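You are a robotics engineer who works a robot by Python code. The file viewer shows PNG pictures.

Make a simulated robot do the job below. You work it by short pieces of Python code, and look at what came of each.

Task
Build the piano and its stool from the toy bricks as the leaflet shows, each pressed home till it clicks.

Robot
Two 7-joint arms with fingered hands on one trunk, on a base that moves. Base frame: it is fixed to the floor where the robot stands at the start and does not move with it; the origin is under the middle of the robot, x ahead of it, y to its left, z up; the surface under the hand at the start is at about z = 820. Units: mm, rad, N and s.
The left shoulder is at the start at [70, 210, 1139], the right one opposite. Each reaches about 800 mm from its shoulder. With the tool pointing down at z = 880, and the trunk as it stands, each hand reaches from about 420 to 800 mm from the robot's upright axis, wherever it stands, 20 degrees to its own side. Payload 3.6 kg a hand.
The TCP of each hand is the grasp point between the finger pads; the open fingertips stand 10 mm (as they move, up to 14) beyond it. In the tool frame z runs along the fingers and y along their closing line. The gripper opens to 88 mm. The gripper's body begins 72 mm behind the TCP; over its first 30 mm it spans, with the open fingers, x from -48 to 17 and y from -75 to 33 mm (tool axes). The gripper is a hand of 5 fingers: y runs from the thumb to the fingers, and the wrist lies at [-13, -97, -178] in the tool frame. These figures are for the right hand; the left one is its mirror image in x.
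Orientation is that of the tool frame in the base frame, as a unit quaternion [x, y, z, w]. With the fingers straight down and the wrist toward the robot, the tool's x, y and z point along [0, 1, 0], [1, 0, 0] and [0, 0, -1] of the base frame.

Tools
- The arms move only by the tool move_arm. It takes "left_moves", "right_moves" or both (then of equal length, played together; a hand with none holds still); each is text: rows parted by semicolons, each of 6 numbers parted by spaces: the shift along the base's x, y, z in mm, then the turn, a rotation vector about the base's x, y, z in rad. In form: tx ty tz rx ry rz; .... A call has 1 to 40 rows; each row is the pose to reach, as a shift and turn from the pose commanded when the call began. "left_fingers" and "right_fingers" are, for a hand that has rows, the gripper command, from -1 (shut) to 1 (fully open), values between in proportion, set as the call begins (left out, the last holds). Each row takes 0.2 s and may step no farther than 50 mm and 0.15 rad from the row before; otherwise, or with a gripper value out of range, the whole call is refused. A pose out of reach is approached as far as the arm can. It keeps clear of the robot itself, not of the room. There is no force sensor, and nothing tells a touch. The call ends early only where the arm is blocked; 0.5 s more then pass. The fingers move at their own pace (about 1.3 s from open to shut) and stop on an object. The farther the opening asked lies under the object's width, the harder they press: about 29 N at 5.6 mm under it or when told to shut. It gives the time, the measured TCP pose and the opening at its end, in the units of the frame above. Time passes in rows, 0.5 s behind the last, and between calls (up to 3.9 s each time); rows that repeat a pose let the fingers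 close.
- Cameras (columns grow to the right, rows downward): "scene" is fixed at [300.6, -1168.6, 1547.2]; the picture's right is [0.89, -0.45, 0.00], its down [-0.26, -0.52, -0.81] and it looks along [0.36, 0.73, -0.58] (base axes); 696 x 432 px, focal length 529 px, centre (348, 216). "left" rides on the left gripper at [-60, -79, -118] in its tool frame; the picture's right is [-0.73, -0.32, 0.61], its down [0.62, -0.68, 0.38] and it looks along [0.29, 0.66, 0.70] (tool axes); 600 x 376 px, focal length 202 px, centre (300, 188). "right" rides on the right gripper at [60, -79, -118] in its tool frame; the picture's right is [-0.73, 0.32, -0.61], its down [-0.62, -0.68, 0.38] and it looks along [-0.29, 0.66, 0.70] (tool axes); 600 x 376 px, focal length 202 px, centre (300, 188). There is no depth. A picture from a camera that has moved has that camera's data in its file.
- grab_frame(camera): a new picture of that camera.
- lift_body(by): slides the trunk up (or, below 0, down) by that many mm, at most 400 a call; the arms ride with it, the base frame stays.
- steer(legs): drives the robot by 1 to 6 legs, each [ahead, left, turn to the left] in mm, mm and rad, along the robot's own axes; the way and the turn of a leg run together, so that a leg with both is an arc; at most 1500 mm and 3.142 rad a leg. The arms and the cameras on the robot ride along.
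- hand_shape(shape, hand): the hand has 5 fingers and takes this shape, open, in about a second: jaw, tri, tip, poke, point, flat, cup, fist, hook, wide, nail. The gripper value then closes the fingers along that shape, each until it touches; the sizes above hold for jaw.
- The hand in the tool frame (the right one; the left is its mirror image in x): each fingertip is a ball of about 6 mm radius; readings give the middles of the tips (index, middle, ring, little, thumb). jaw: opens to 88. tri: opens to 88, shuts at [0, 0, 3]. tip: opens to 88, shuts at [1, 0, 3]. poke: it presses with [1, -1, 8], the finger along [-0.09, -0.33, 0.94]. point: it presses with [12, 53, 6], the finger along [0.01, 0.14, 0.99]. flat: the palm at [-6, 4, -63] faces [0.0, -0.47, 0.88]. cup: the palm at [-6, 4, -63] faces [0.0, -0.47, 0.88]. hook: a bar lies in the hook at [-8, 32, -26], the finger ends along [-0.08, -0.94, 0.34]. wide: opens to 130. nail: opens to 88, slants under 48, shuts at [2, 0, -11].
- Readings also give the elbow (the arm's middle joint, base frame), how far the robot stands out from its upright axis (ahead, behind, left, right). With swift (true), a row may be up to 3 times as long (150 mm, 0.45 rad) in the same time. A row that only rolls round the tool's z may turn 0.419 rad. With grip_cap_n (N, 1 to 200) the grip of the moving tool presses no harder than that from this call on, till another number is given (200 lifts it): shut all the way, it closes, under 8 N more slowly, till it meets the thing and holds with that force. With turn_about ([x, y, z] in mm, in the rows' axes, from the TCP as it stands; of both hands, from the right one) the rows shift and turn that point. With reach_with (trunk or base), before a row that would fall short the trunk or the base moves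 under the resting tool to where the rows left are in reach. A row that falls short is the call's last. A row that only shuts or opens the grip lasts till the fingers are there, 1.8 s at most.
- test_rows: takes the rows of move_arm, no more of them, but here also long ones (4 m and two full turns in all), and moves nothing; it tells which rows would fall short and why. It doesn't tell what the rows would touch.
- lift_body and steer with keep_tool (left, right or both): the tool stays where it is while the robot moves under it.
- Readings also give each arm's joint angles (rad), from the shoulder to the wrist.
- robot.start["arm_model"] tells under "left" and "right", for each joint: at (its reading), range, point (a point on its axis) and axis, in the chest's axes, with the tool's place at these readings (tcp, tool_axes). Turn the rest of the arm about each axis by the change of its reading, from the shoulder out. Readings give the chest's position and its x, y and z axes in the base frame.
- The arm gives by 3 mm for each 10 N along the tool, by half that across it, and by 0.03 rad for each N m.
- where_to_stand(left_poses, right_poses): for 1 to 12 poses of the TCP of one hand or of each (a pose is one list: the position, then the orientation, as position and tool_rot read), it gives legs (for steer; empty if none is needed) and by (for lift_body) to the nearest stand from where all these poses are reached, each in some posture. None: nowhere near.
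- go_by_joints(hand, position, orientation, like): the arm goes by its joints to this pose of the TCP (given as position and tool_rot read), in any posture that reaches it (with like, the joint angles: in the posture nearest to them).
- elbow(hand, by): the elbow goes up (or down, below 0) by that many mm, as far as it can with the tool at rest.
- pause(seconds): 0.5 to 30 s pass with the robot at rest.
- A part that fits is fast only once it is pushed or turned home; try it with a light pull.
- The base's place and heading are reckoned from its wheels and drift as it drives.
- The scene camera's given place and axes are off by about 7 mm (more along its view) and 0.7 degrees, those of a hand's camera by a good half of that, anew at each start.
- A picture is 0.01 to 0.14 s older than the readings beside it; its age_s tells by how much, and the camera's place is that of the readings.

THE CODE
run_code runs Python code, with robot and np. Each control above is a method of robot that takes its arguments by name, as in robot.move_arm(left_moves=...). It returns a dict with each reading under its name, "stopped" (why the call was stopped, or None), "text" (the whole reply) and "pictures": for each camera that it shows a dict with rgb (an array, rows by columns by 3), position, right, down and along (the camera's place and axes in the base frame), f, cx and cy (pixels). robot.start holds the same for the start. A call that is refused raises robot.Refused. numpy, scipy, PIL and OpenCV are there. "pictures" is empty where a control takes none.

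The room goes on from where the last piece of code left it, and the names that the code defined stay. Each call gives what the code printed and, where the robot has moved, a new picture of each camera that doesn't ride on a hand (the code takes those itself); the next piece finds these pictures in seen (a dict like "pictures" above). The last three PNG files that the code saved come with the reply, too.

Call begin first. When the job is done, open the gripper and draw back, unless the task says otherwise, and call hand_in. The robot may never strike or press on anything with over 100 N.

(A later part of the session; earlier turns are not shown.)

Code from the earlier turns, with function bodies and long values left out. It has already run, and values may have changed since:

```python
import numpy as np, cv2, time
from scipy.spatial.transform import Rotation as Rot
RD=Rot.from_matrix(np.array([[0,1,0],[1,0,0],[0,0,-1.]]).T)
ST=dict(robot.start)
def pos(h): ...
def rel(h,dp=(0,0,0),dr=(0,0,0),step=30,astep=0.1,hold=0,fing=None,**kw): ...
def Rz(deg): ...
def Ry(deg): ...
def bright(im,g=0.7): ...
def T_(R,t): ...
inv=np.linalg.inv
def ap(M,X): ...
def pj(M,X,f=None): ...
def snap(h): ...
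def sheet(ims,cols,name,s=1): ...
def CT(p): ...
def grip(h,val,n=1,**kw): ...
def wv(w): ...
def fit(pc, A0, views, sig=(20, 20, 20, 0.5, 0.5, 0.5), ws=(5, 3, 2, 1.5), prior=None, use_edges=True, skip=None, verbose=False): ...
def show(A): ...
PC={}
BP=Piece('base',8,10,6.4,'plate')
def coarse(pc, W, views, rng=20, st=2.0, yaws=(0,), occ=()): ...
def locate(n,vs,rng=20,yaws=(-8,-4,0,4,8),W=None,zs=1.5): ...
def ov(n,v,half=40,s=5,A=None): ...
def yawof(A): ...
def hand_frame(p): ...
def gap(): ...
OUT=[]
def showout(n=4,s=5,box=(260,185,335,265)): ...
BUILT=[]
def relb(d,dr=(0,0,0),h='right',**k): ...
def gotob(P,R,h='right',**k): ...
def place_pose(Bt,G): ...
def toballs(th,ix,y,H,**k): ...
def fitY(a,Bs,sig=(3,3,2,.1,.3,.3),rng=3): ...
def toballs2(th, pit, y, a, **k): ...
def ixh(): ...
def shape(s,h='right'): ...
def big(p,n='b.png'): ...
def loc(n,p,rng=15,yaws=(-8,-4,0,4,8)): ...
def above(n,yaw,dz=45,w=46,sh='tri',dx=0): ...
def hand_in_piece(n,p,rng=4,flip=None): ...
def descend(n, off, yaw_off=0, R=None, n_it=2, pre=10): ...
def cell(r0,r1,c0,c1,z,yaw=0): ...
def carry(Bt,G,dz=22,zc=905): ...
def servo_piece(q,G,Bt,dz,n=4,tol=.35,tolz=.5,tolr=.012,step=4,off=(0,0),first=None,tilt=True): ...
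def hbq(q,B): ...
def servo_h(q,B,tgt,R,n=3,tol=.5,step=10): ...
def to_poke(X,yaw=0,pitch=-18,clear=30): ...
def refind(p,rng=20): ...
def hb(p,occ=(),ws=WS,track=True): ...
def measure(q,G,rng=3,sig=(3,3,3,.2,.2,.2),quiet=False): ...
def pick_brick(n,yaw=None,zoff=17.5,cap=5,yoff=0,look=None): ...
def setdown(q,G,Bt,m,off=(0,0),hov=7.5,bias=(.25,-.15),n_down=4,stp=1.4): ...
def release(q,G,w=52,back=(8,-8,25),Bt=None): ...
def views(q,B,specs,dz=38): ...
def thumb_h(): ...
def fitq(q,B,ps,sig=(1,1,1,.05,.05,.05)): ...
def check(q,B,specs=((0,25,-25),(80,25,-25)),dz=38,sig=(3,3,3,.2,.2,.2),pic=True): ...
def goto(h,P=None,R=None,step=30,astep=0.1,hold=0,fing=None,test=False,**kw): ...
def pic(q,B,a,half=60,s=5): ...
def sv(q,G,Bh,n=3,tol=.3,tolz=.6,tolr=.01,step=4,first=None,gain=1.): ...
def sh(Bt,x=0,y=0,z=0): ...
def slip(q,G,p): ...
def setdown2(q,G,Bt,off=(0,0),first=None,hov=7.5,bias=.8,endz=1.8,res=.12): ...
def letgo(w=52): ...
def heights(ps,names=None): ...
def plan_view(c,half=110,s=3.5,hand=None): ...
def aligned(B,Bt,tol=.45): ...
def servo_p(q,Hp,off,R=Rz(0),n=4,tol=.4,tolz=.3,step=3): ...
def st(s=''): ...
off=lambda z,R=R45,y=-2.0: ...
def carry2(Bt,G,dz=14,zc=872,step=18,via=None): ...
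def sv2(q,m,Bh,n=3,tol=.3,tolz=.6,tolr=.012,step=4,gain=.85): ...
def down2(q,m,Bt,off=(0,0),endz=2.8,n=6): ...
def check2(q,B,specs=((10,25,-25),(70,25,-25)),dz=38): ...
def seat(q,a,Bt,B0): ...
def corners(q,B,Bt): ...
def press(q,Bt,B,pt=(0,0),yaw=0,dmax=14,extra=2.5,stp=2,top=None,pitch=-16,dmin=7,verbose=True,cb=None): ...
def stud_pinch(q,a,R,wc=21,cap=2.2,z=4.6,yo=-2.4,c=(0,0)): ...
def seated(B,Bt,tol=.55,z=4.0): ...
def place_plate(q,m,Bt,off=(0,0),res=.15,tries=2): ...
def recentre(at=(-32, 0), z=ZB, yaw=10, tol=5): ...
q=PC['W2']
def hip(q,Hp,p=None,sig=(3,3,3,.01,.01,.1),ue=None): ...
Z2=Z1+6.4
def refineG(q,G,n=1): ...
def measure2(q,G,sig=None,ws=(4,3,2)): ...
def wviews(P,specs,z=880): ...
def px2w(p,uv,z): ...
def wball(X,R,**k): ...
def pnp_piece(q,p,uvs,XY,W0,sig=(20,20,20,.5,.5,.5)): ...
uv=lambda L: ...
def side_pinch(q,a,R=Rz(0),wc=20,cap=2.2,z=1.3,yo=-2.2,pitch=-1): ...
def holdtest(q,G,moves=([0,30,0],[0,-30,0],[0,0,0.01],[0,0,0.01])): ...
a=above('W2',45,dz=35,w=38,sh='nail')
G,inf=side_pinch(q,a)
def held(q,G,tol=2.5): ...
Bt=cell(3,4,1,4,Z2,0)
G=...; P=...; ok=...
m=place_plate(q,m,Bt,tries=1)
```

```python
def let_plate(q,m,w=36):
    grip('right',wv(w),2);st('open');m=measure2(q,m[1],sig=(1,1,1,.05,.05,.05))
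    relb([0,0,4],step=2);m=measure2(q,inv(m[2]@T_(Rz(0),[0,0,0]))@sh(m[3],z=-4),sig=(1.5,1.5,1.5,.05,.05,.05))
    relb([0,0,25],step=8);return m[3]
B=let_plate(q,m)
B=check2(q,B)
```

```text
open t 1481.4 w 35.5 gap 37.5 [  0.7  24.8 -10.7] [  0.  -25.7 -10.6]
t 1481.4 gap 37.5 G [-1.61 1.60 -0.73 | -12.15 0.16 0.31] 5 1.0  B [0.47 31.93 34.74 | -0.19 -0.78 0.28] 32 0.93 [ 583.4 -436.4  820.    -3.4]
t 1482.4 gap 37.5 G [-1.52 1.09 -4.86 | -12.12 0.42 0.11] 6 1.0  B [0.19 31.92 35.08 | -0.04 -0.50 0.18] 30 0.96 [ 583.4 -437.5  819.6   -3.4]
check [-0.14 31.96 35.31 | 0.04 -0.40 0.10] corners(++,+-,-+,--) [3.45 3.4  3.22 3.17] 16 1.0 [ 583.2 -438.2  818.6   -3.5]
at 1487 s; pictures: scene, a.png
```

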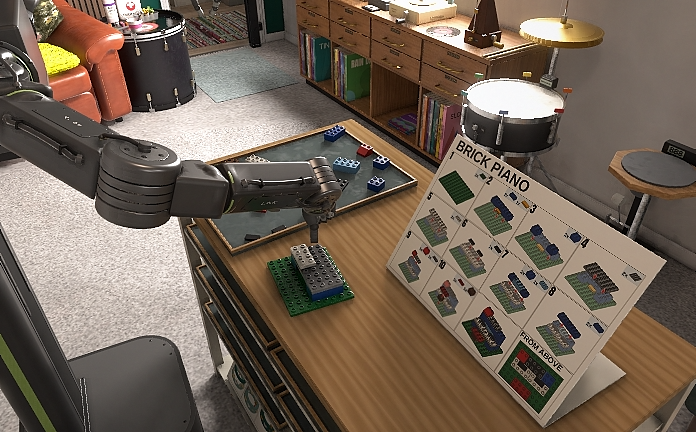

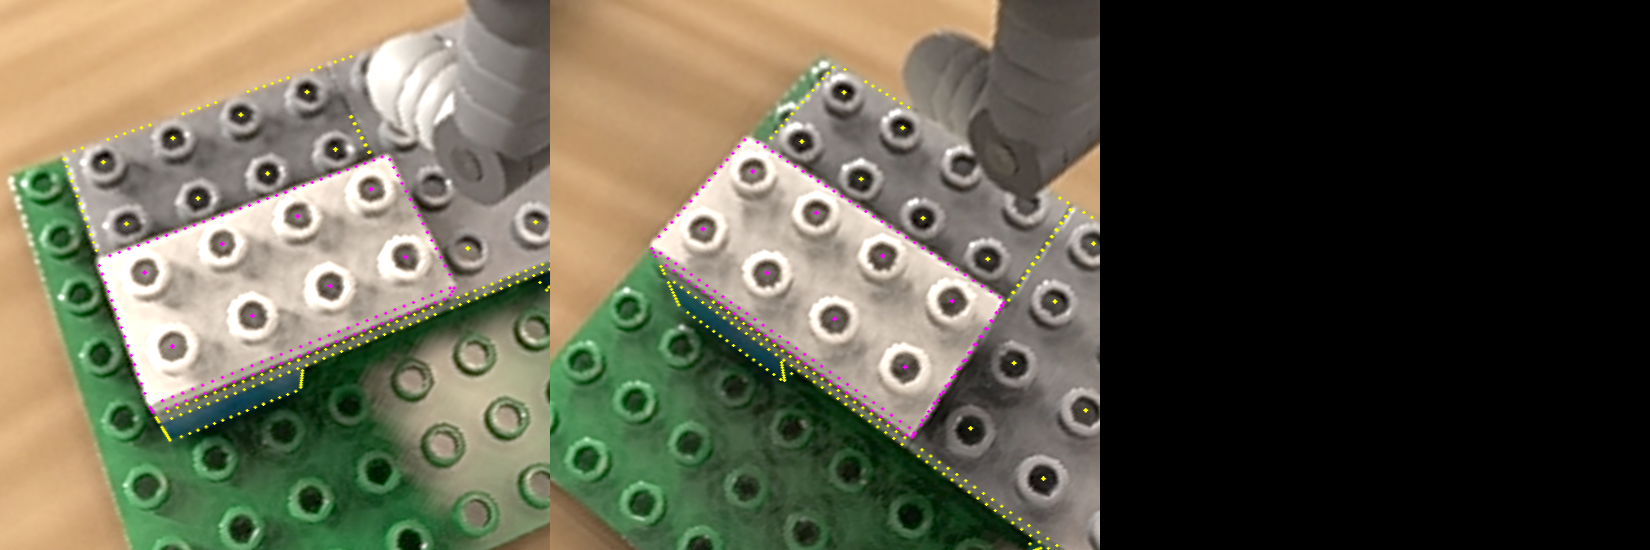

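```python
B=press(q,Bt,B,pt=(0,0),yaw=10,dmax=15,dmin=12,stp=2.5)
B=check2(q,B)
```

```text
cmd 6.5 give 0.9 ball [ 0.3 32.2 47.6] [3.2 2.9 3.2 3. ] 3 1.0 
cmd 9.0 give 3.1 ball [ 0.3 32.2 47.3] [3.1 3.1 3.1 3.1] 3 0.83 
cmd 11.5 give 5.4 ball [ 0.3 32.3 47.1] [2.6 2.9 3.1 3.5] 3 1.0 
cmd 14.0 give 5.7 ball [ 0.5 32.2 45.2] [2.7 3.3 3.3 4. ] 2 1.0 
cmd 16.5 give 8.2 ball [ 0.7 32.7 44.5] [-0.2 -0.1  1.6  1.8] 3 1.0 
re-finding base
   {'ns': 42, 'inl': 0.79} [0. 0.]
cmd 19.0 give 9.9 ball [ 0.4 32.6 43.8] [-0.1 -0.1  1.1  1.1] 3 1.0 
cmd 21.5 give 11.5 ball [-0.4 31.8 43.9] [-0.2 -0.5 -0.1 -0.4] 3 1.0 
cmd 24.0 give 14.0 ball [-0.1 31.8 43.9] [-0.2 -0.4 -0.2 -0.4] 3 1.0 
cmd 25.2 give 15.2 ball [-0.1 31.8 43.9] [-0.2 -0.6 -0.2 -0.6] 3 0.83 
re-finding base
   {'ns': 45, 'inl': 0.92} [5. 0.]
max give 15.2 [-0.  -0.  -0.3 -0.3] 7 plate moved [ 4.4 -0.6 -0.4 -0.4]
check [-0.02 31.98 31.85 | 0.17 -0.27 0.09] corners(++,+-,-+,--) [ 0.02 -0.17 -0.12 -0.32] 16 1.0 [ 589.1 -438.9  819.8   -3.8]
at 1514 s; pictures: scene, a.png
```

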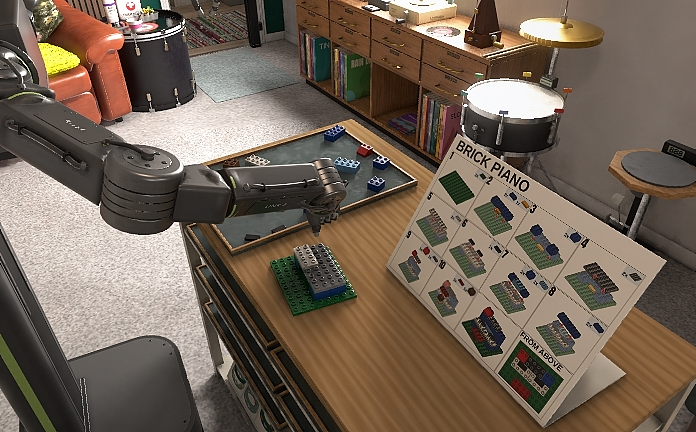

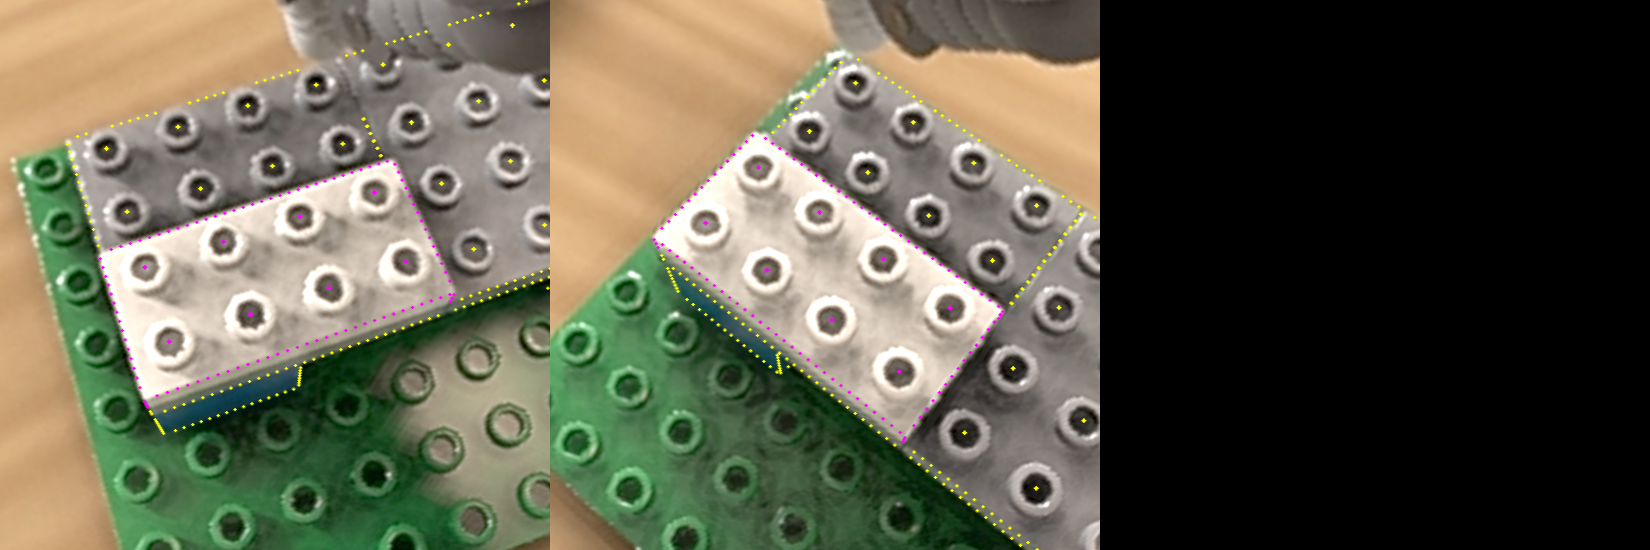

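```python
q.B=Bt.copy();BUILT.append(q)
print(goto('right',[638,38,828],Rz(28)*RD,test=True)[:200])
gotob([0,60,110],Rz(25),step=25,astep=.14)
q=PC['W1'];q.W[0,3]=638
a=above('W1',28,dz=35,w=38,sh='nail');loc('W1',a,15);print(ST['right_joint angles'])
G,inf=side_pinch(q,a,yo=-1.0,z=1.2)
```

```text
every row is in reach
right fingertips at the last pose, as now bent (base frame): [[638.0, 40.0, 825.0], [639.0, 30.0, 867.0], [643.0, 17.0, 875.0], [647.0, 8.0, 880.0], [634.0, 43.0, 863.0]]
W1 [637.18 39.07 826.94 | -0.10 -0.05 28.87] sc 0.93 141 6 0.86 [0.154 0.104 0.311]
[1.229, 0.091, -1.717, 1.323, 0.696, -0.927, 1.056]
    [2.71 -1.75 42.29 | -0.38 0.08 -0.54] 6 1.0
    [0.52 -0.55 16.97 | -0.31 -0.21 -0.12] 5 1.0
    [0.54 -0.58 16.90 | -0.24 -0.39 -0.11] 5 1.0
    [-0.63 -0.45 5.20 | -0.02 -0.80 -0.14] 5 1.0
    [-0.58 -0.45 5.14 | 0.09 -1.04 -0.10] 5 1.0
    [0.98 -2.53 1.05 | 0.40 -1.28 0.02] 5 1.0
    [1.14 -0.60 1.52 | 0.45 -1.41 0.10] 5 1.0
    [-0.42 -0.30 1.46 | -0.03 -1.35 0.18] 5 1.0
close t 1527.9 w 26.7 gap 26.8 [  1.9  18.3 -10.9] [  0.5 -21.5 -11.2]
wait t 1528.8 w 26.4 gap 26.9 [ 1.2 18.4 -9.9] [  0.5 -21.5 -11.2]
[-2.30 1.02 -1.01 | 0.53 1.91 -0.91] 4
up t 1530.0 w 26.0 gap 26.9 [ 1.2 18.4 -9.9] [  0.5 -21.5 -11.2]
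[-2.14 0.83 -1.25 | -0.05 2.63 -1.23] 4
at 1530 s; pictures: scene, a.png
```

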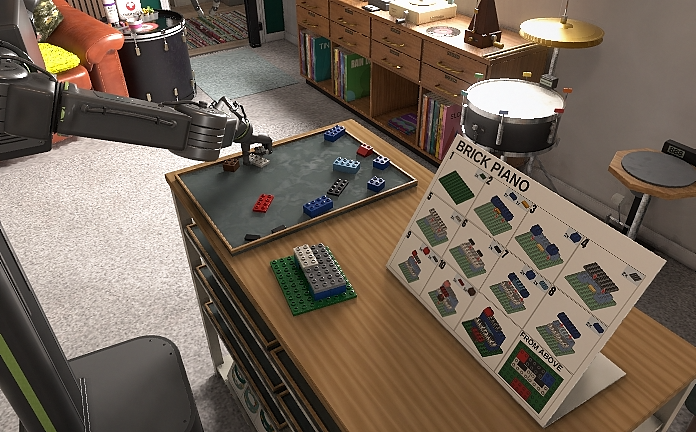

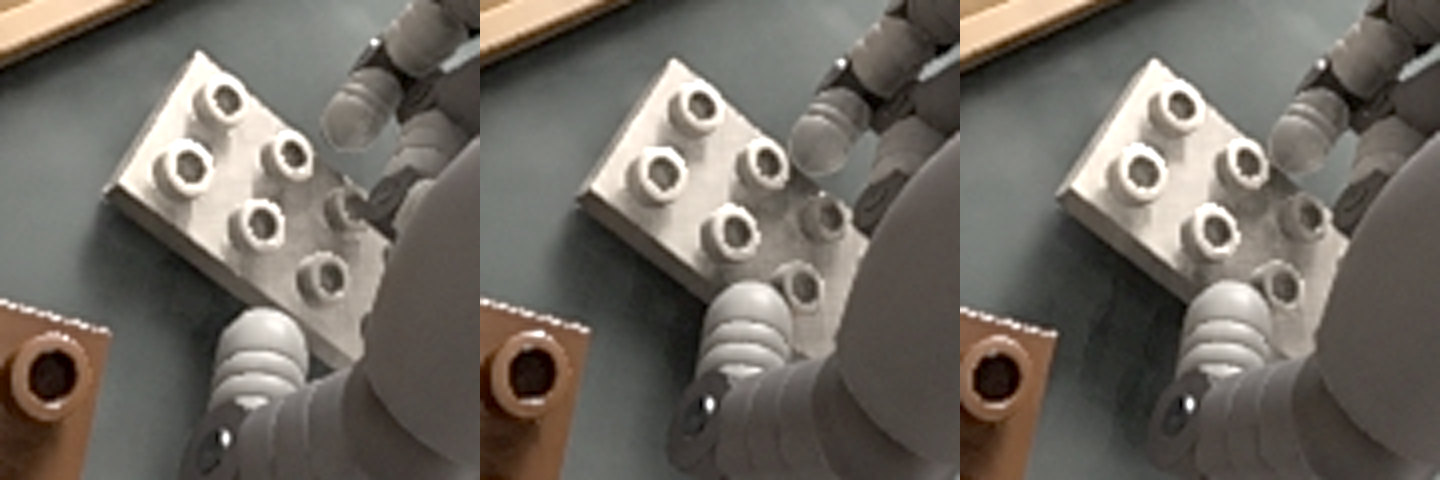

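```python
Bt=cell(3,4,5,8,Z2,0)
def carry3(q,G,Bt,vias,dz=16):
    ok=True
    for P,yaw in vias:
        goto('right',P,None if yaw is None else Rz(yaw)*RD,step=15,astep=.07);ok,G=held(q,G)
        if not ok:return ok,G
    P,R=place_pose(sh(Bt,z=dz),G);gotob(P,R,step=16,astep=.07,hold=1);return held(q,G)
ok,G=carry3(q,G,sh(Bt,y=-3),[([650,0,842],None),([650,-110,845],15),([635,-200,874],5),([610,-320,874],0)])
m=measure2(q,G)
if ok:m=place_plate(q,m,Bt,off=(0,-1.5),tries=1)
sheet([pic(q,m[3],m[0],60,6)],1,'a.png')
```

```text
t 1531.0 gap 26.9 G [-2.22 0.85 -1.17 | -0.12 2.72 -1.19] 4 1.0 
t 1533.2 gap 26.9 G [-2.23 0.90 -1.41 | -0.74 2.58 -1.29] 4 1.0 
t 1535.3 gap 21.4 G [-2.23 0.90 -1.41 | -0.74 2.58 -1.29] 0 0 LOST?
re-finding base
   {'ns': 9, 'inl': 0.95} [5. 0.]
t 1535.3 gap 21.4 G [-2.23 0.90 -1.41 | -0.74 2.58 -1.29] 0 0  B [25.94 241.63 51.34 | -1.06 2.85 7.77] 9 0.95 [ 589.8 -437.7  821.2   -3.9]
at 1535 s; pictures: scene, a.png
```

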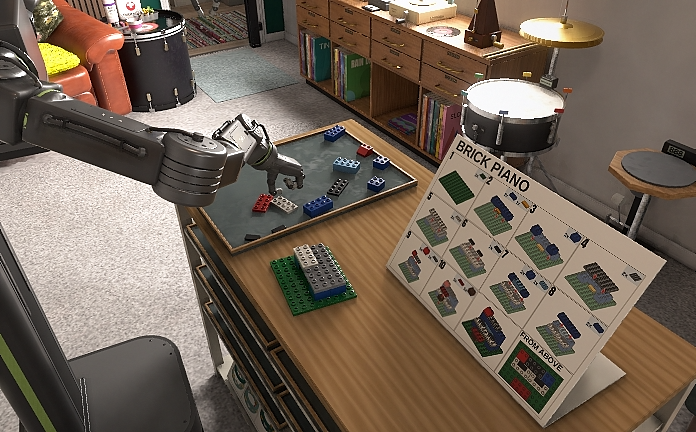

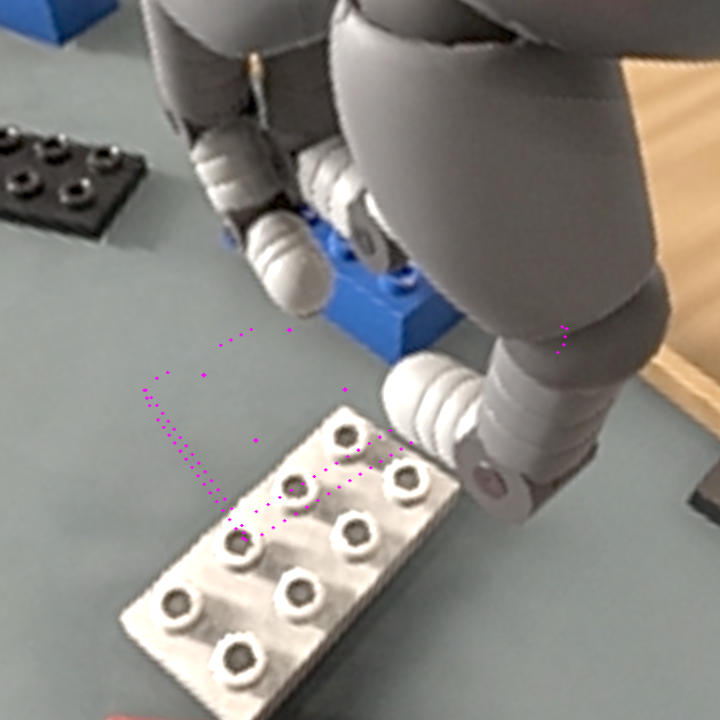

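```python
BP.W=T_(Rz(-3.8),[589.1,-438.9,818.6])
a=snap('right');Cb=inv(CT(a));
W0=T_(Rz(20),[618,-178,826.5]);best=None
for yw in range(-20,61,10):
    A,sc=coarse(q,T_(Rz(yw),[620,-175,826.5]),[(a,Cb)],30,2.,(0,))
    if best is None or sc>best[1]:best=(A,sc)
q.W=best[0];loc('W1',a,4,(-6,-3,0,3,6));locate('RP',[a],10,zs=2)
rel('right',[0,0,5],fing=wv(38))
P=q.W[:3,3];sheet([plan_view(P,hand=[(P,yawof(q.W),50)]),ov('W1',a,60,6)],2,'a.png')
```

```text
W1 [628.73 -181.92 827.76 | -0.11 -0.06 18.74] sc 0.93 181 8 0.9 [0.098 0.091 0.242]
RP [585.89 -154.26 827.67 | 0.07 -0.17 -36.86] sc 0.96 169 8 0.75 [0.046 0.044 0.189]
Traceback (most recent call last):
  File "code204", line 9, in <module>
    P=q.W[:3,3];sheet([plan_view(P,hand=[(P,yawof(q.W),50)]),ov('W1',a,60,6)],2,'a.png')
                ~~~~~^^^^^^^^^^^^^^^^^^^^^^^^^^^^^^^^^^^^^^^^^^^^^^^^^^^^^^^^^^^^^^^^^^^
  File "code15", line 15, in sheet
    for i,m in enumerate(ims):A[i//cols*h:i//cols*h+h,i%cols*w:i%cols*w+w]=m
                              ~^^^^^^^^^^^^^^^^^^^^^^^^^^^^^^^^^^^^^^^^^^^
ValueError: could not broadcast input array from shape (720,720,3) into shape (770,770,3)
at 1536 s; pictures: scene
```

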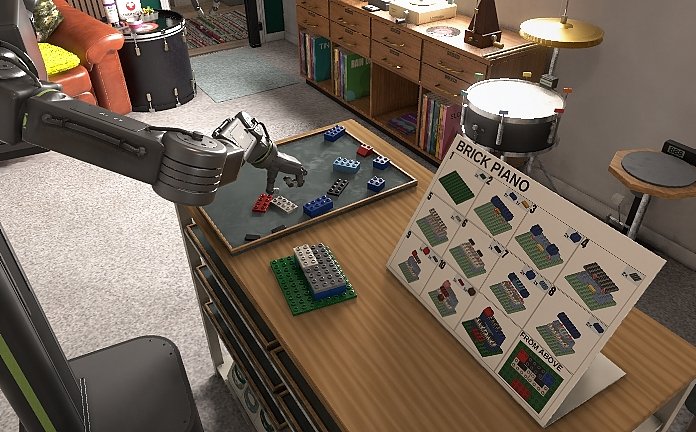

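```python
a=above('W1',18.7,dz=30,w=38,sh='nail');loc('W1',a,5)
G,inf=side_pinch(q,a,yo=-1.0,z=1.2)
def hlog(q,G,n,moves=None):
    for i in range(n):
        d=moves[i%len(moves)] if moves else [0,0,.01*(-1)**i]
        rel('right',d,step=15,hold=1);t=np.array(ST['right_fingertips']);print(ST['right_grip_width'],t[0],t[4],end=' ');ok,G2=held(q,G)
        if not ok:break
        G=G2
    return ok,G
rel('right',[25,20,0],step=10)
ok,G=hlog(q,G,16)
```

```text
W1 [628.65 -181.25 826.75 | -0.10 -0.07 18.69] sc 0.92 133 6 0.85 [0.158 0.102 0.289]
    [0.13 0.29 36.70 | 0.17 0.15 -0.04] 6 1.0
    [-0.24 -0.35 16.80 | -0.09 -0.25 0.09] 5 1.0
    [-0.14 -0.41 16.61 | -0.20 -0.53 0.06] 5 1.0
    [1.32 -1.56 3.55 | 0.14 -1.07 0.08] 6 1.0
    [1.41 -1.57 3.49 | 0.24 -1.39 0.15] 6 1.0
    [0.17 -0.83 1.72 | 0.28 -1.39 0.02] 5 0.9
    [-0.30 -0.73 0.70 | -0.09 -1.23 0.17] 5 0.9
    [0.60 -0.73 0.94 | -0.16 -1.17 0.03] 5 1.0
close t 1544.1 w 26.2 gap 26.8 [  1.2  18.9 -10.5] [  1.7 -20.9 -10.9]
wait t 1545.0 w 26.1 gap 26.8 [  1.2  18.9 -10.5] [  1.7 -20.9 -10.9]
[-1.52 0.25 -1.62 | 0.06 0.81 -1.03] 4
up t 1546.3 w 25.8 gap 26.8 [  1.2  18.9 -10.5] [  1.7 -20.9 -10.9]
[-1.48 0.19 -1.72 | -0.83 1.24 -1.09] 4
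25.8 [  1.2  18.9 -10.5] [  1.7 -20.9 -10.9] t 1548.1 gap 26.8 G [-1.48 0.25 -1.80 | -0.75 1.29 -1.09] 4 1.0 
25.8 [  1.2  18.9 -10.5] [  1.7 -20.9 -10.9] t 1548.6 gap 26.8 G [-1.50 0.25 -1.79 | -0.77 1.32 -1.12] 4 1.0 
25.8 [  1.2  18.9 -10.5] [  1.7 -20.9 -10.9] t 1549.1 gap 26.8 G [-1.50 0.26 -1.79 | -0.75 1.33 -1.12] 4 1.0 
25.8 [  1.2  18.9 -10.5] [  1.7 -20.9 -10.9] t 1549.6 gap 26.8 G [-1.50 0.26 -1.79 | -0.76 1.32 -1.13] 4 1.0 
25.8 [  1.2  18.9 -10.5] [  1.7 -20.9 -10.9] t 1550.1 gap 26.8 G [-1.48 0.27 -1.84 | -0.67 1.22 -1.12] 4 1.0 
25.8 [  1.2  18.9 -10.5] [  1.7 -20.9 -10.9] t 1550.6 gap 26.8 G [-1.46 0.26 -1.86 | -0.67 1.18 -1.08] 4 1.0 
25.8 [  1.2  18.9 -10.5] [  1.7 -20.9 -10.9] t 1551.1 gap 26.8 G [-1.47 0.28 -1.85 | -0.62 1.20 -1.11] 4 1.0 
25.8 [  1.2  18.9 -10.5] [  1.7 -20.9 -10.9] t 1551.6 gap 26.8 G [-1.47 0.29 -1.85 | -0.62 1.20 -1.10] 4 1.0 
25.8 [  1.2  18.9 -10.5] [  1.7 -20.9 -10.9] t 1552.1 gap 26.8 G [-1.48 0.28 -1.85 | -0.64 1.23 -1.13] 4 1.0 
25.8 [  1.2  18.9 -10.5] [  1.7 -20.9 -10.9] t 1552.6 gap 26.8 G [-1.46 0.27 -1.86 | -0.65 1.21 -1.12] 4 1.0 
25.8 [  1.2  18.9 -10.5] [  1.7 -20.9 -10.9] t 1553.1 gap 26.8 G [-1.44 0.26 -1.88 | -0.65 1.19 -1.12] 4 1.0 
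25.8 [  1.2  18.9 -10.5] [  1.7 -20.9 -10.9] t 1553.6 gap 26.8 G [-1.45 0.25 -1.88 | -0.70 1.19 -1.10] 4 1.0 
25.8 [  1.2  18.9 -10.5] [  1.7 -20.9 -10.9] t 1554.1 gap 26.8 G [-1.47 0.27 -1.84 | -0.72 1.18 -1.12] 4 1.0 
25.8 [  1.2  18.9 -10.5] [  1.7 -20.9 -10.9] t 1554.6 gap 26.8 G [-1.46 0.27 -1.84 | -0.71 1.18 -1.13] 4 1.0 
25.8 [  1.2  18.9 -10.5] [  1.7 -20.9 -10.9] t 1555.1 gap 26.8 G [-1.47 0.26 -1.83 | -0.74 1.20 -1.14] 4 1.0 
25.8 [  1.2  18.9 -10.5] [  1.7 -20.9 -10.9] t 1555.6 gap 26.8 G [-1.43 0.24 -1.87 | -0.74 1.14 -1.12] 4 1.0
at 1556 s; pictures: scene, a.png
```

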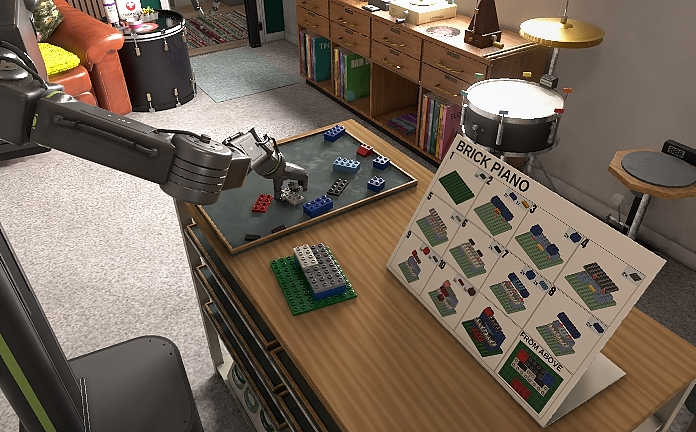

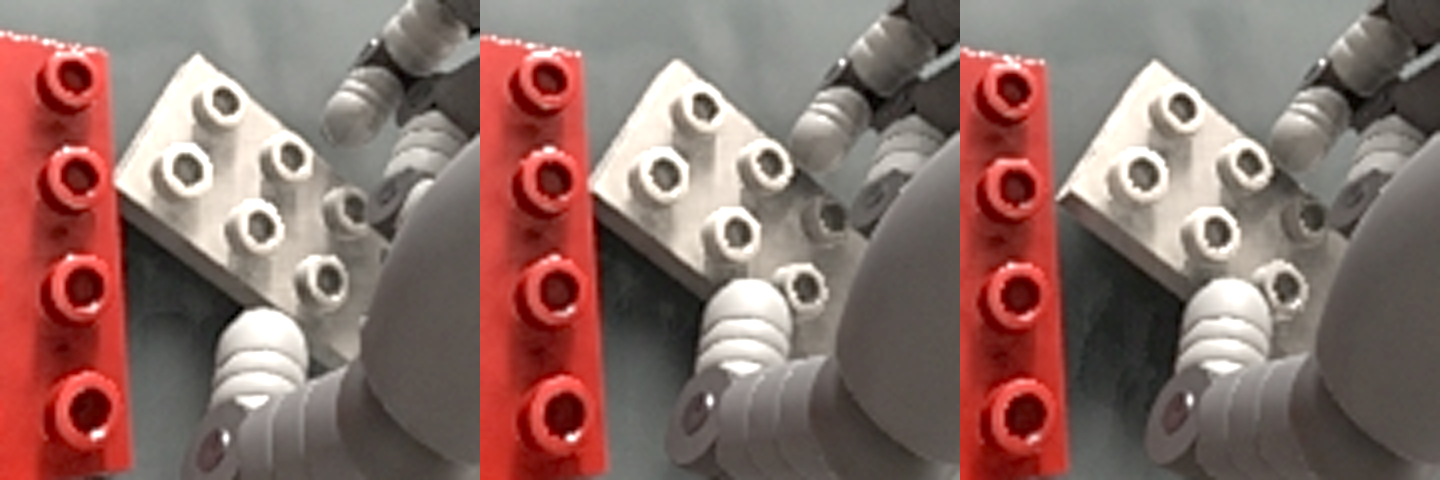

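```python
def mv(d,yaw=0,step=15):
    r=rel('right',d,[0,0,np.radians(yaw)],step=step,astep=.07);t=np.array(ST['right_fingertips']);print(pos('right').round(0),ST['chest position'][2],ST['right_grip_width'],t[0],t[4],end=' ')
for d,yw,stp in (([10,100,1],0,15),([0,60,0],10,15),([0,-130,0],-15,15),([0,130,0],15,25),([0,-130,0],-15,25)):
    mv(d,yw,stp);ok,G2=held(q,G)
    if not ok:break
    G=G2
```

```text
[664. -63. 834.] 1235.4 25.8 [  1.2  18.9 -10.5] [  1.7 -20.9 -10.9] t 1557.5 gap 26.8 G [-1.53 -0.01 -1.95 | -2.28 1.24 -1.48] 4 1.0 
[663.  -3. 834.] 1235.1 25.8 [  1.2  18.9 -10.5] [  1.7 -20.9 -10.9] t 1558.9 gap 26.8 G [-1.54 -0.11 -1.82 | -3.34 1.20 -1.36] 4 1.0 
[ 663. -134.  833.] 1233.0 25.8 [  1.2  18.9 -10.5] [  1.7 -20.9 -10.9] t 1561.3 gap 26.8 G [-1.86 -0.07 -1.49 | -4.82 1.42 -1.47] 4 1.0 
[662.  -3. 834.] 1234.4 25.8 [  1.2  18.9 -10.5] [  1.7 -20.9 -10.9] t 1563.0 gap 26.8 G [-1.64 -0.25 -2.16 | -5.23 1.42 -1.47] 4 1.0 
[ 662. -135.  834.] 1233.7 20.7 [  1.8  16.  -10.9] [  2.2 -17.2 -12.5] t 1564.8 gap 20.2 G [-1.64 -0.25 -2.16 | -5.23 1.42 -1.47] 0 0 LOST?
at 1565 s; pictures: scene
```

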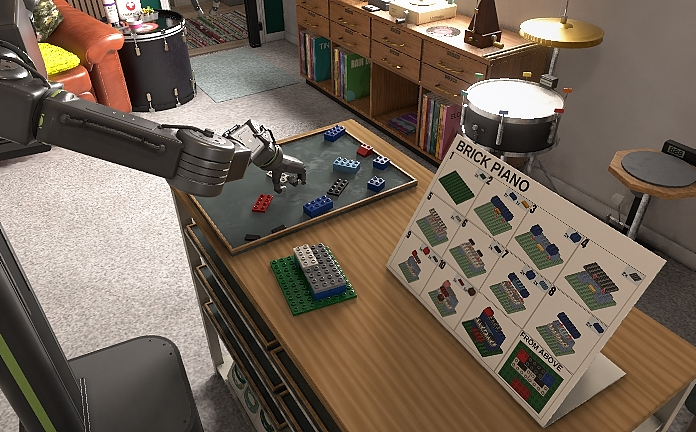

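```python
def findp(n,a,c,rng=40,yaws=range(-90,90,10)):
    q=PC[n];best=None;Cb=inv(CT(a))
    for yw in yaws:
        A,sc=coarse(q,T_(Rz(yw),[c[0],c[1],826.5]),[(a,Cb)],rng,2.,(0,))
        if best is None or sc>best[1]:best=(A,sc)
    q.W=best[0];return loc(n,a,4,(-6,-3,0,3,6))
rel('right',[0,0,45],step=15,fing=wv(38));rel('right',[25,10,0],hold=1);a=snap('right');big(a)
findp('W1',a,[662,-90],50,range(-20,70,10))
```

```text
W1 [661.72 -58.55 826.58 | -0.03 -0.09 22.01] sc 0.95 169 8 0.99 [0.083 0.036 0.183]
at 1567 s; pictures: scene, b.png
```

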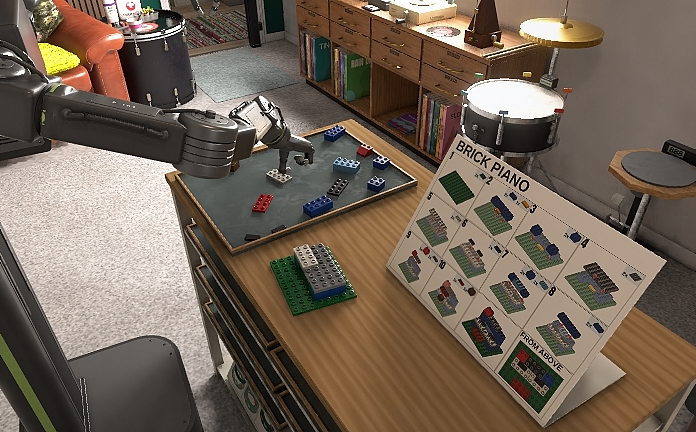

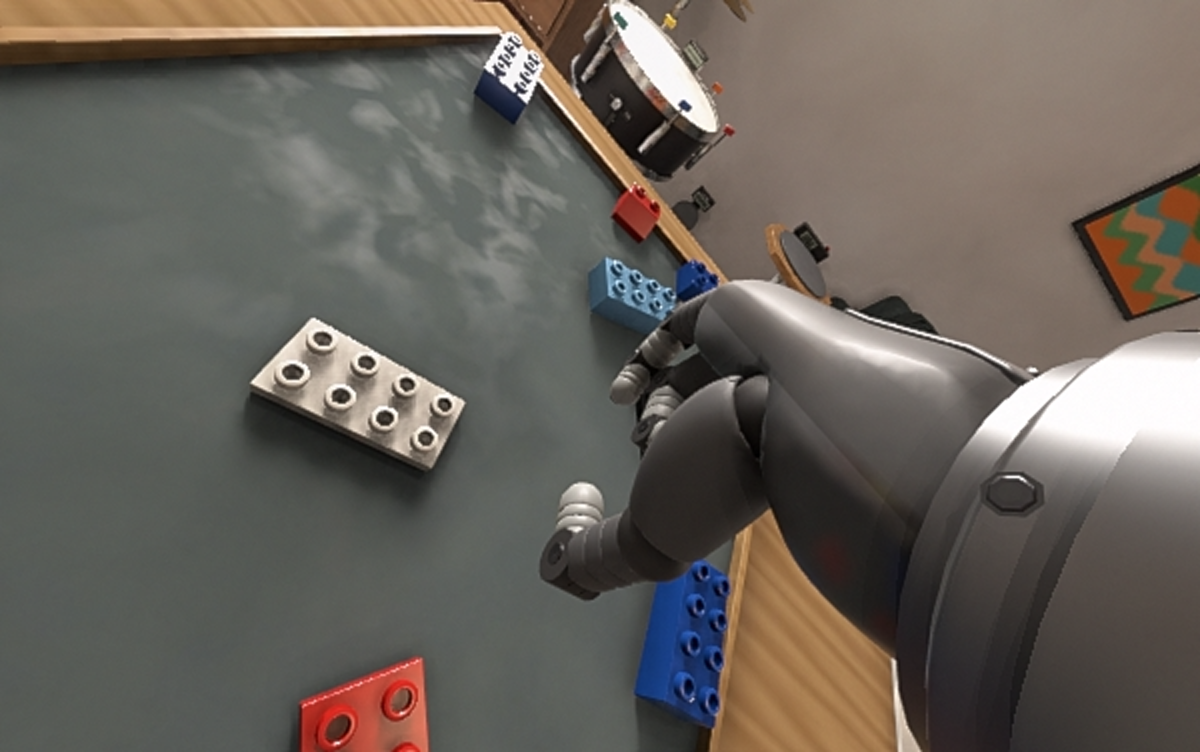

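```python
a=above('W1',22,dz=30,w=38,sh='nail');loc('W1',a,5)
G,inf=side_pinch(q,a,yo=-1.0,z=-2.2,cap=4,wc=14)
def shake(q,G,seq):
    for d,yw,stp in seq:
        mv(d,yw,stp);ok,G2=held(q,G)
        if not ok:return False,G
        G=G2
    return True,G
SEQ=(([0,55,0],10,15),([0,-130,0],-15,25),([0,130,0],15,25),([0,-130,0],-15,25),([0,130,0],15,25),([0,-130,0],-15,25))
if inf['ns']>=3:ok,G=shake(q,G,SEQ)
```

```text
W1 [662.14 -57.96 826.62 | -0.10 -0.06 22.17] sc 0.95 129 6 0.87 [0.167 0.106 0.296]
    [-0.63 1.39 35.05 | -0.20 0.11 0.25] 6 1.0
    [-0.25 -0.99 15.90 | 0.08 -0.10 -0.25] 5 1.0
    [-0.28 -0.99 15.91 | 0.24 -0.25 -0.20] 5 1.0
    [1.11 -1.42 1.49 | 0.28 -0.64 0.27] 5 1.0
    [1.24 -1.47 1.37 | 0.29 -0.90 0.25] 5 1.0
    [0.79 -0.37 -2.38 | 0.12 -1.04 -0.20] 4 1.0
    [0.22 -0.47 -2.33 | 0.14 -1.11 -0.17] 4 1.0
    [-0.15 -0.46 -2.18 | 0.26 -1.07 -0.15] 4 1.0
close t 1575.2 w 27.0 gap 26.8 [  1.4  18.6 -10.6] [  1.1 -21.2 -12.4]
wait t 1576.1 w 27.0 gap 27.2 [  1.4  18.6 -10.6] [  1.8 -21.6 -11.9]
[-0.72 1.36 1.66 | 0.13 0.64 0.79] 4
up t 1577.5 w 26.5 gap 26.2 [ 2.1 19.2 -9.9] [  0.7 -20.  -11.9]
[-1.02 0.63 -0.12 | -3.63 1.42 1.70] 4
[662.  -5. 829.] 1234.0 26.4 [ 2.1 19.2 -9.9] [  0.7 -20.  -11.9] t 1578.9 gap 26.2 G [-0.91 0.56 -0.26 | -3.69 1.18 1.90] 4 1.0 
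[ 661. -134.  827.] 1234.0 25.8 [ 2.1 19.2 -9.9] [  1.2 -19.8 -12. ] t 1580.8 gap 26.0 G [-0.33 0.99 -0.92 | -1.15 0.42 -0.40] 4 1.0 
[663.  -4. 830.] 1233.4 25.5 [  0.5  18.8 -10.3] [  1.2 -19.8 -12. ] t 1582.6 gap 25.6 G [-0.32 0.47 -0.99 | -4.79 0.50 0.07] 4 1.0 
[ 662. -135.  829.] 1236.1 25.9 [  1.8  19.1 -11.1] [  1.2 -19.8 -12. ] t 1584.4 gap 25.9 G [-0.27 1.36 -0.45 | -5.41 1.09 -1.90] 4 1.0 
[661.  -6. 830.] 1232.6 25.9 [  1.8  19.1 -11.1] [  1.3 -20.2 -11.8] t 1586.2 gap 26.3 G [-0.62 0.76 -0.11 | -5.92 1.36 -0.27] 4 1.0 
[ 661. -134.  831.] 1235.0 25.9 [  1.6  19.2 -10.4] [  1.3 -20.2 -11.8] t 1588.0 gap 26.4 G [-1.14 0.81 0.10 | -7.65 2.34 0.66] 5 1.0
at 1588 s; pictures: scene, a.png
```

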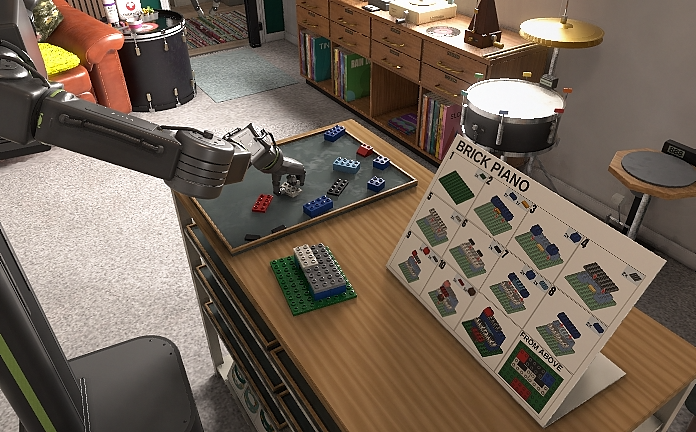

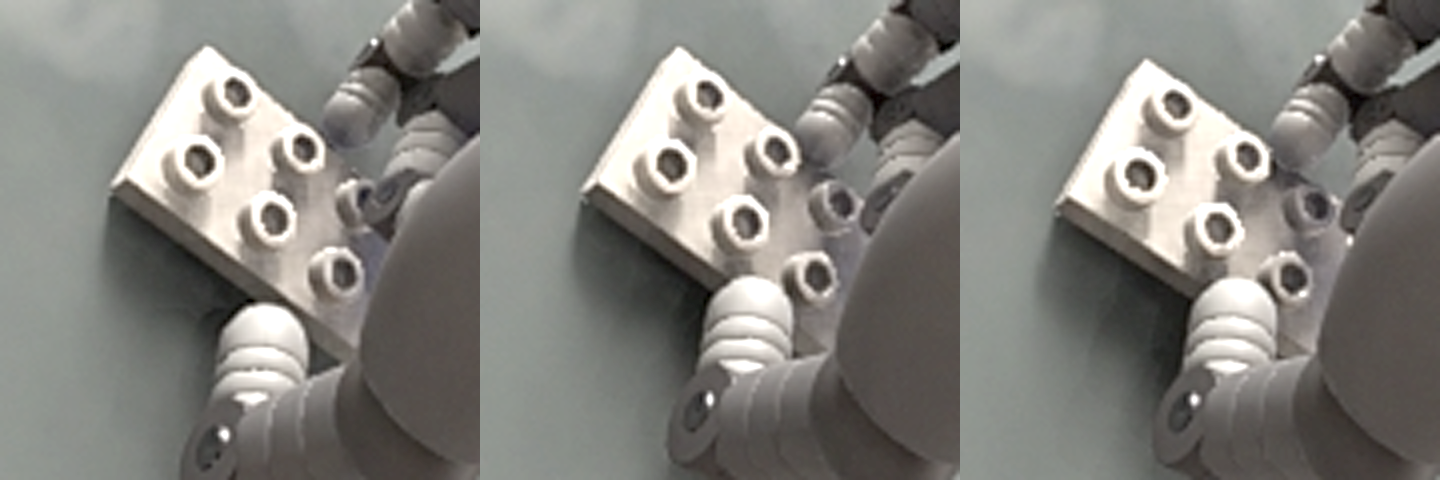

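```python
ok,G=carry3(q,G,sh(Bt,y=-3),[([650,-150,866],10),([610,-320,872],0)])
if ok:
    MS=(1,1,1,.08,.04,.08)
    m=measure2(q,G);m=place_plate(q,m,Bt,off=(0,-1.5),tries=1)
    sheet([pic(q,m[3],m[0],60,6)],1,'a.png')
```

```text
t 1589.2 gap 14.3 G [-1.15 1.98 -0.21 | -12.27 2.01 -0.66] 1 1.0 LOST?
at 1589 s; pictures: scene
```

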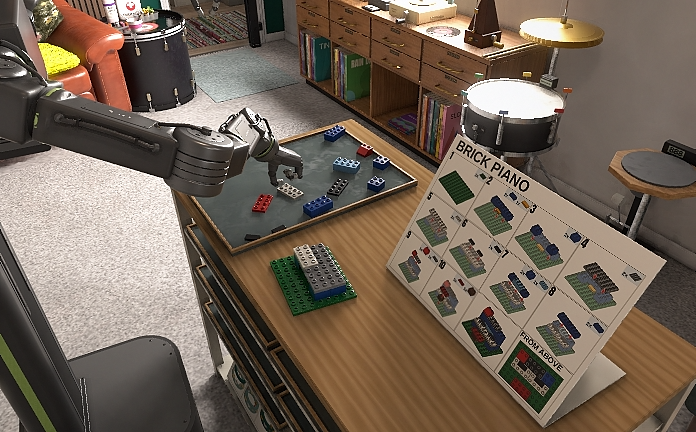

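```python
rel('right',[25,-10,5],step=15,fing=wv(40),hold=1);a=snap('right')
findp('W1',a,[660,-138],25,range(-20,70,10))
a=above('W1',yawof(q.W),dz=30,w=40,sh='nail');loc('W1',a,5)
def floor_pinch(q,a,R=Rz(0),wc=16,cap=5,yo=-1.0,pitch=-1,push=1.2,z=-2.0):
    Rp_=R*Ry(pitch);off=lambda z:R.apply([0.4,yo,0])+[0,0,z]
    Hp=inv(q.W)@hand_frame(a)
    a,Hp=servo_p(q,Hp,off(14),Rp_,n=1,step=10)
    a,Hp=servo_p(q,Hp,off(2),Rp_,n=1)
    a,Hp=servo_p(q,Hp,off(z+1),Rp_,n=2,tolz=.5)
    z0=Hp[2,3];cmd=0
    for i in range(5):
        rel('right',[0,0,-1],hold=1);cmd+=1;a,Hp,inf=hip(q,Hp);t=np.array(ST['right_fingertips']);print('   cmd',cmd,'give %.1f'%(cmd-(z0-Hp[2,3])),show(Hp),t[0],t[4])
        if cmd-(z0-Hp[2,3])>push:break
    OUT[:]=[a]
    grip('right',wv(wc),2,grip_cap_n=cap);st('close');a,Hp,inf=hip(q,Hp,sig=(3,3,3,.1,.1,.1));print(show(inv(Hp)),inf['ns']);OUT.append(a)
    rel('right',[0,0,10],step=4,hold=0);st('up');a,Hp,inf=hip(q,Hp,sig=(3,3,3,.1,.1,.1));print(show(inv(Hp)),inf['ns']);OUT.append(a)
    showout(3,4,(225,165,345,285));return inv(Hp),inf
G,inf=floor_pinch(q,a)
```

```text
W1 [662.10 -137.02 826.98 | -0.09 -0.01 19.58] sc 0.94 192 8 0.98 [0.081 0.062 0.193]
W1 [659.82 -136.92 826.72 | -0.10 -0.08 19.49] sc 0.94 130 6 0.87 [0.155 0.103 0.292]
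    [1.56 1.62 36.11 | 0.20 0.64 0.11] 6 1.0
    [1.02 -1.25 13.16 | 0.13 0.09 0.16] 5 1.0
    [1.18 -1.36 12.87 | 0.05 -0.37 0.11] 5 1.0
    [0.39 -0.09 2.22 | -0.13 -0.85 0.04] 5 0.9
    [0.59 -0.19 2.02 | -0.17 -1.21 -0.00] 5 1.0
    [-0.56 -1.46 -0.14 | -0.19 -1.18 -0.19] 5 1.0
    [0.47 -1.50 -0.80 | -0.29 -1.50 -0.12] 5 1.0
   cmd 1 give -0.5 [0.51 -1.03 -2.33 | 0.07 -1.50 0.01] [  0.8  26.6 -10.1] [  0.4 -26.7 -11.2]
   cmd 2 give -0.2 [0.41 -0.91 -3.05 | 0.24 -1.38 -0.08] [  0.8  26.6 -10.1] [ -0.2 -26.3 -12. ]
   cmd 3 give 0.4 [0.88 -1.33 -3.42 | 0.13 -1.51 0.13] [  0.8  26.6 -10.1] [ -0.2 -26.3 -12. ]
   cmd 4 give 1.6 [0.76 -1.25 -3.18 | 0.05 -1.60 0.13] [  0.8  26.6 -10.1] [  1.2 -26.5 -12. ]
close t 1600.1 w 27.2 gap 26.5 [ 0.6 19.1 -9.6] [  1.3 -20.4 -11.7]
[-2.06 1.32 3.78 | 0.15 1.08 1.12] 4
up t 1601.2 w 26.3 gap 25.8 [ 0.8 18.  -9.8] [  1.1 -20.8 -11.4]
[-1.73 1.08 4.12 | 0.49 1.47 1.08] 1
at 1601 s; pictures: scene, a.png
```

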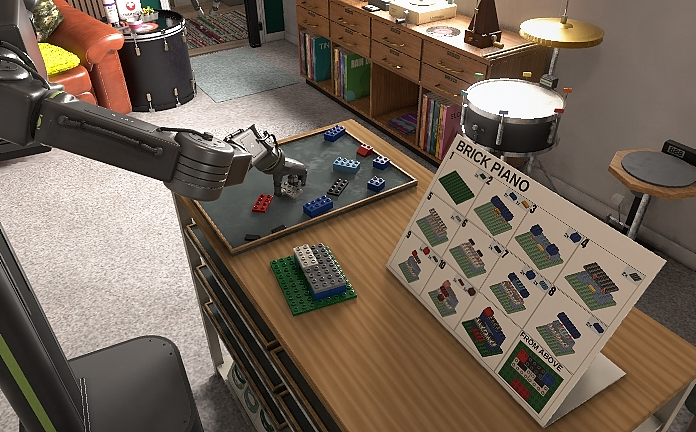

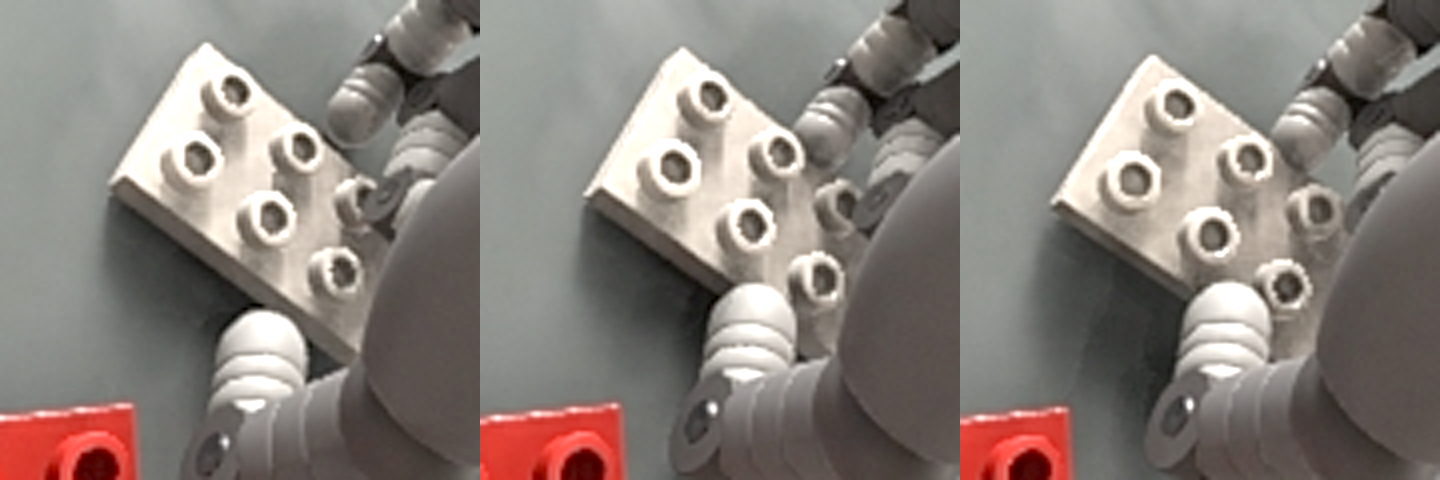

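```python
rel('right',[0,0,-7],step=2);grip('right',wv(40),2);rel('right',[0,0,40],step=12)
pr=wviews([630,-275],[(20,10,-10),(75,15,-15),(115,15,-15)],z=890)
def ortho(p,c,z,half=(70,90),s=4):
    xs=c[0]+half[0]-np.arange(int(2*half[0]*s))/s;ys=c[1]+half[1]-np.arange(int(2*half[1]*s))/s
    X,Y=np.meshgrid(xs,ys,indexing='ij');uv=pj(inv(CT(p)),np.stack([X,Y,0*X+z],-1)).astype(np.float32)
    im=bright(cv2.remap(p['rgb'],uv[...,0],uv[...,1],cv2.INTER_CUBIC)).copy()
    for x in range(int(c[0]-half[0])//20*20,int(c[0]+half[0])+1,20):
        r=int((c[0]+half[0]-x)*s);cv2.line(im,(0,r),(12,r),(0,255,255),1);cv2.putText(im,str(x),(14,r+4),0,.4,(0,255,255),1)
    for y in range(int(c[1]-half[1])//10*10,int(c[1]+half[1])+1,10):
        r=int((c[1]+half[1]-y)*s);cv2.line(im,(r,0),(r,im.shape[0] if y%20==0 else 10),(0,255,255),1)
        if y%20==0:cv2.putText(im,str(y),(r+2,22),0,.4,(0,255,255),1)
    return im
sheet([ortho(x,(600,-275),838,(90,45),5) for x in pr],3,'a.png')
```

```text
at 1611 s; pictures: scene, a.png
```

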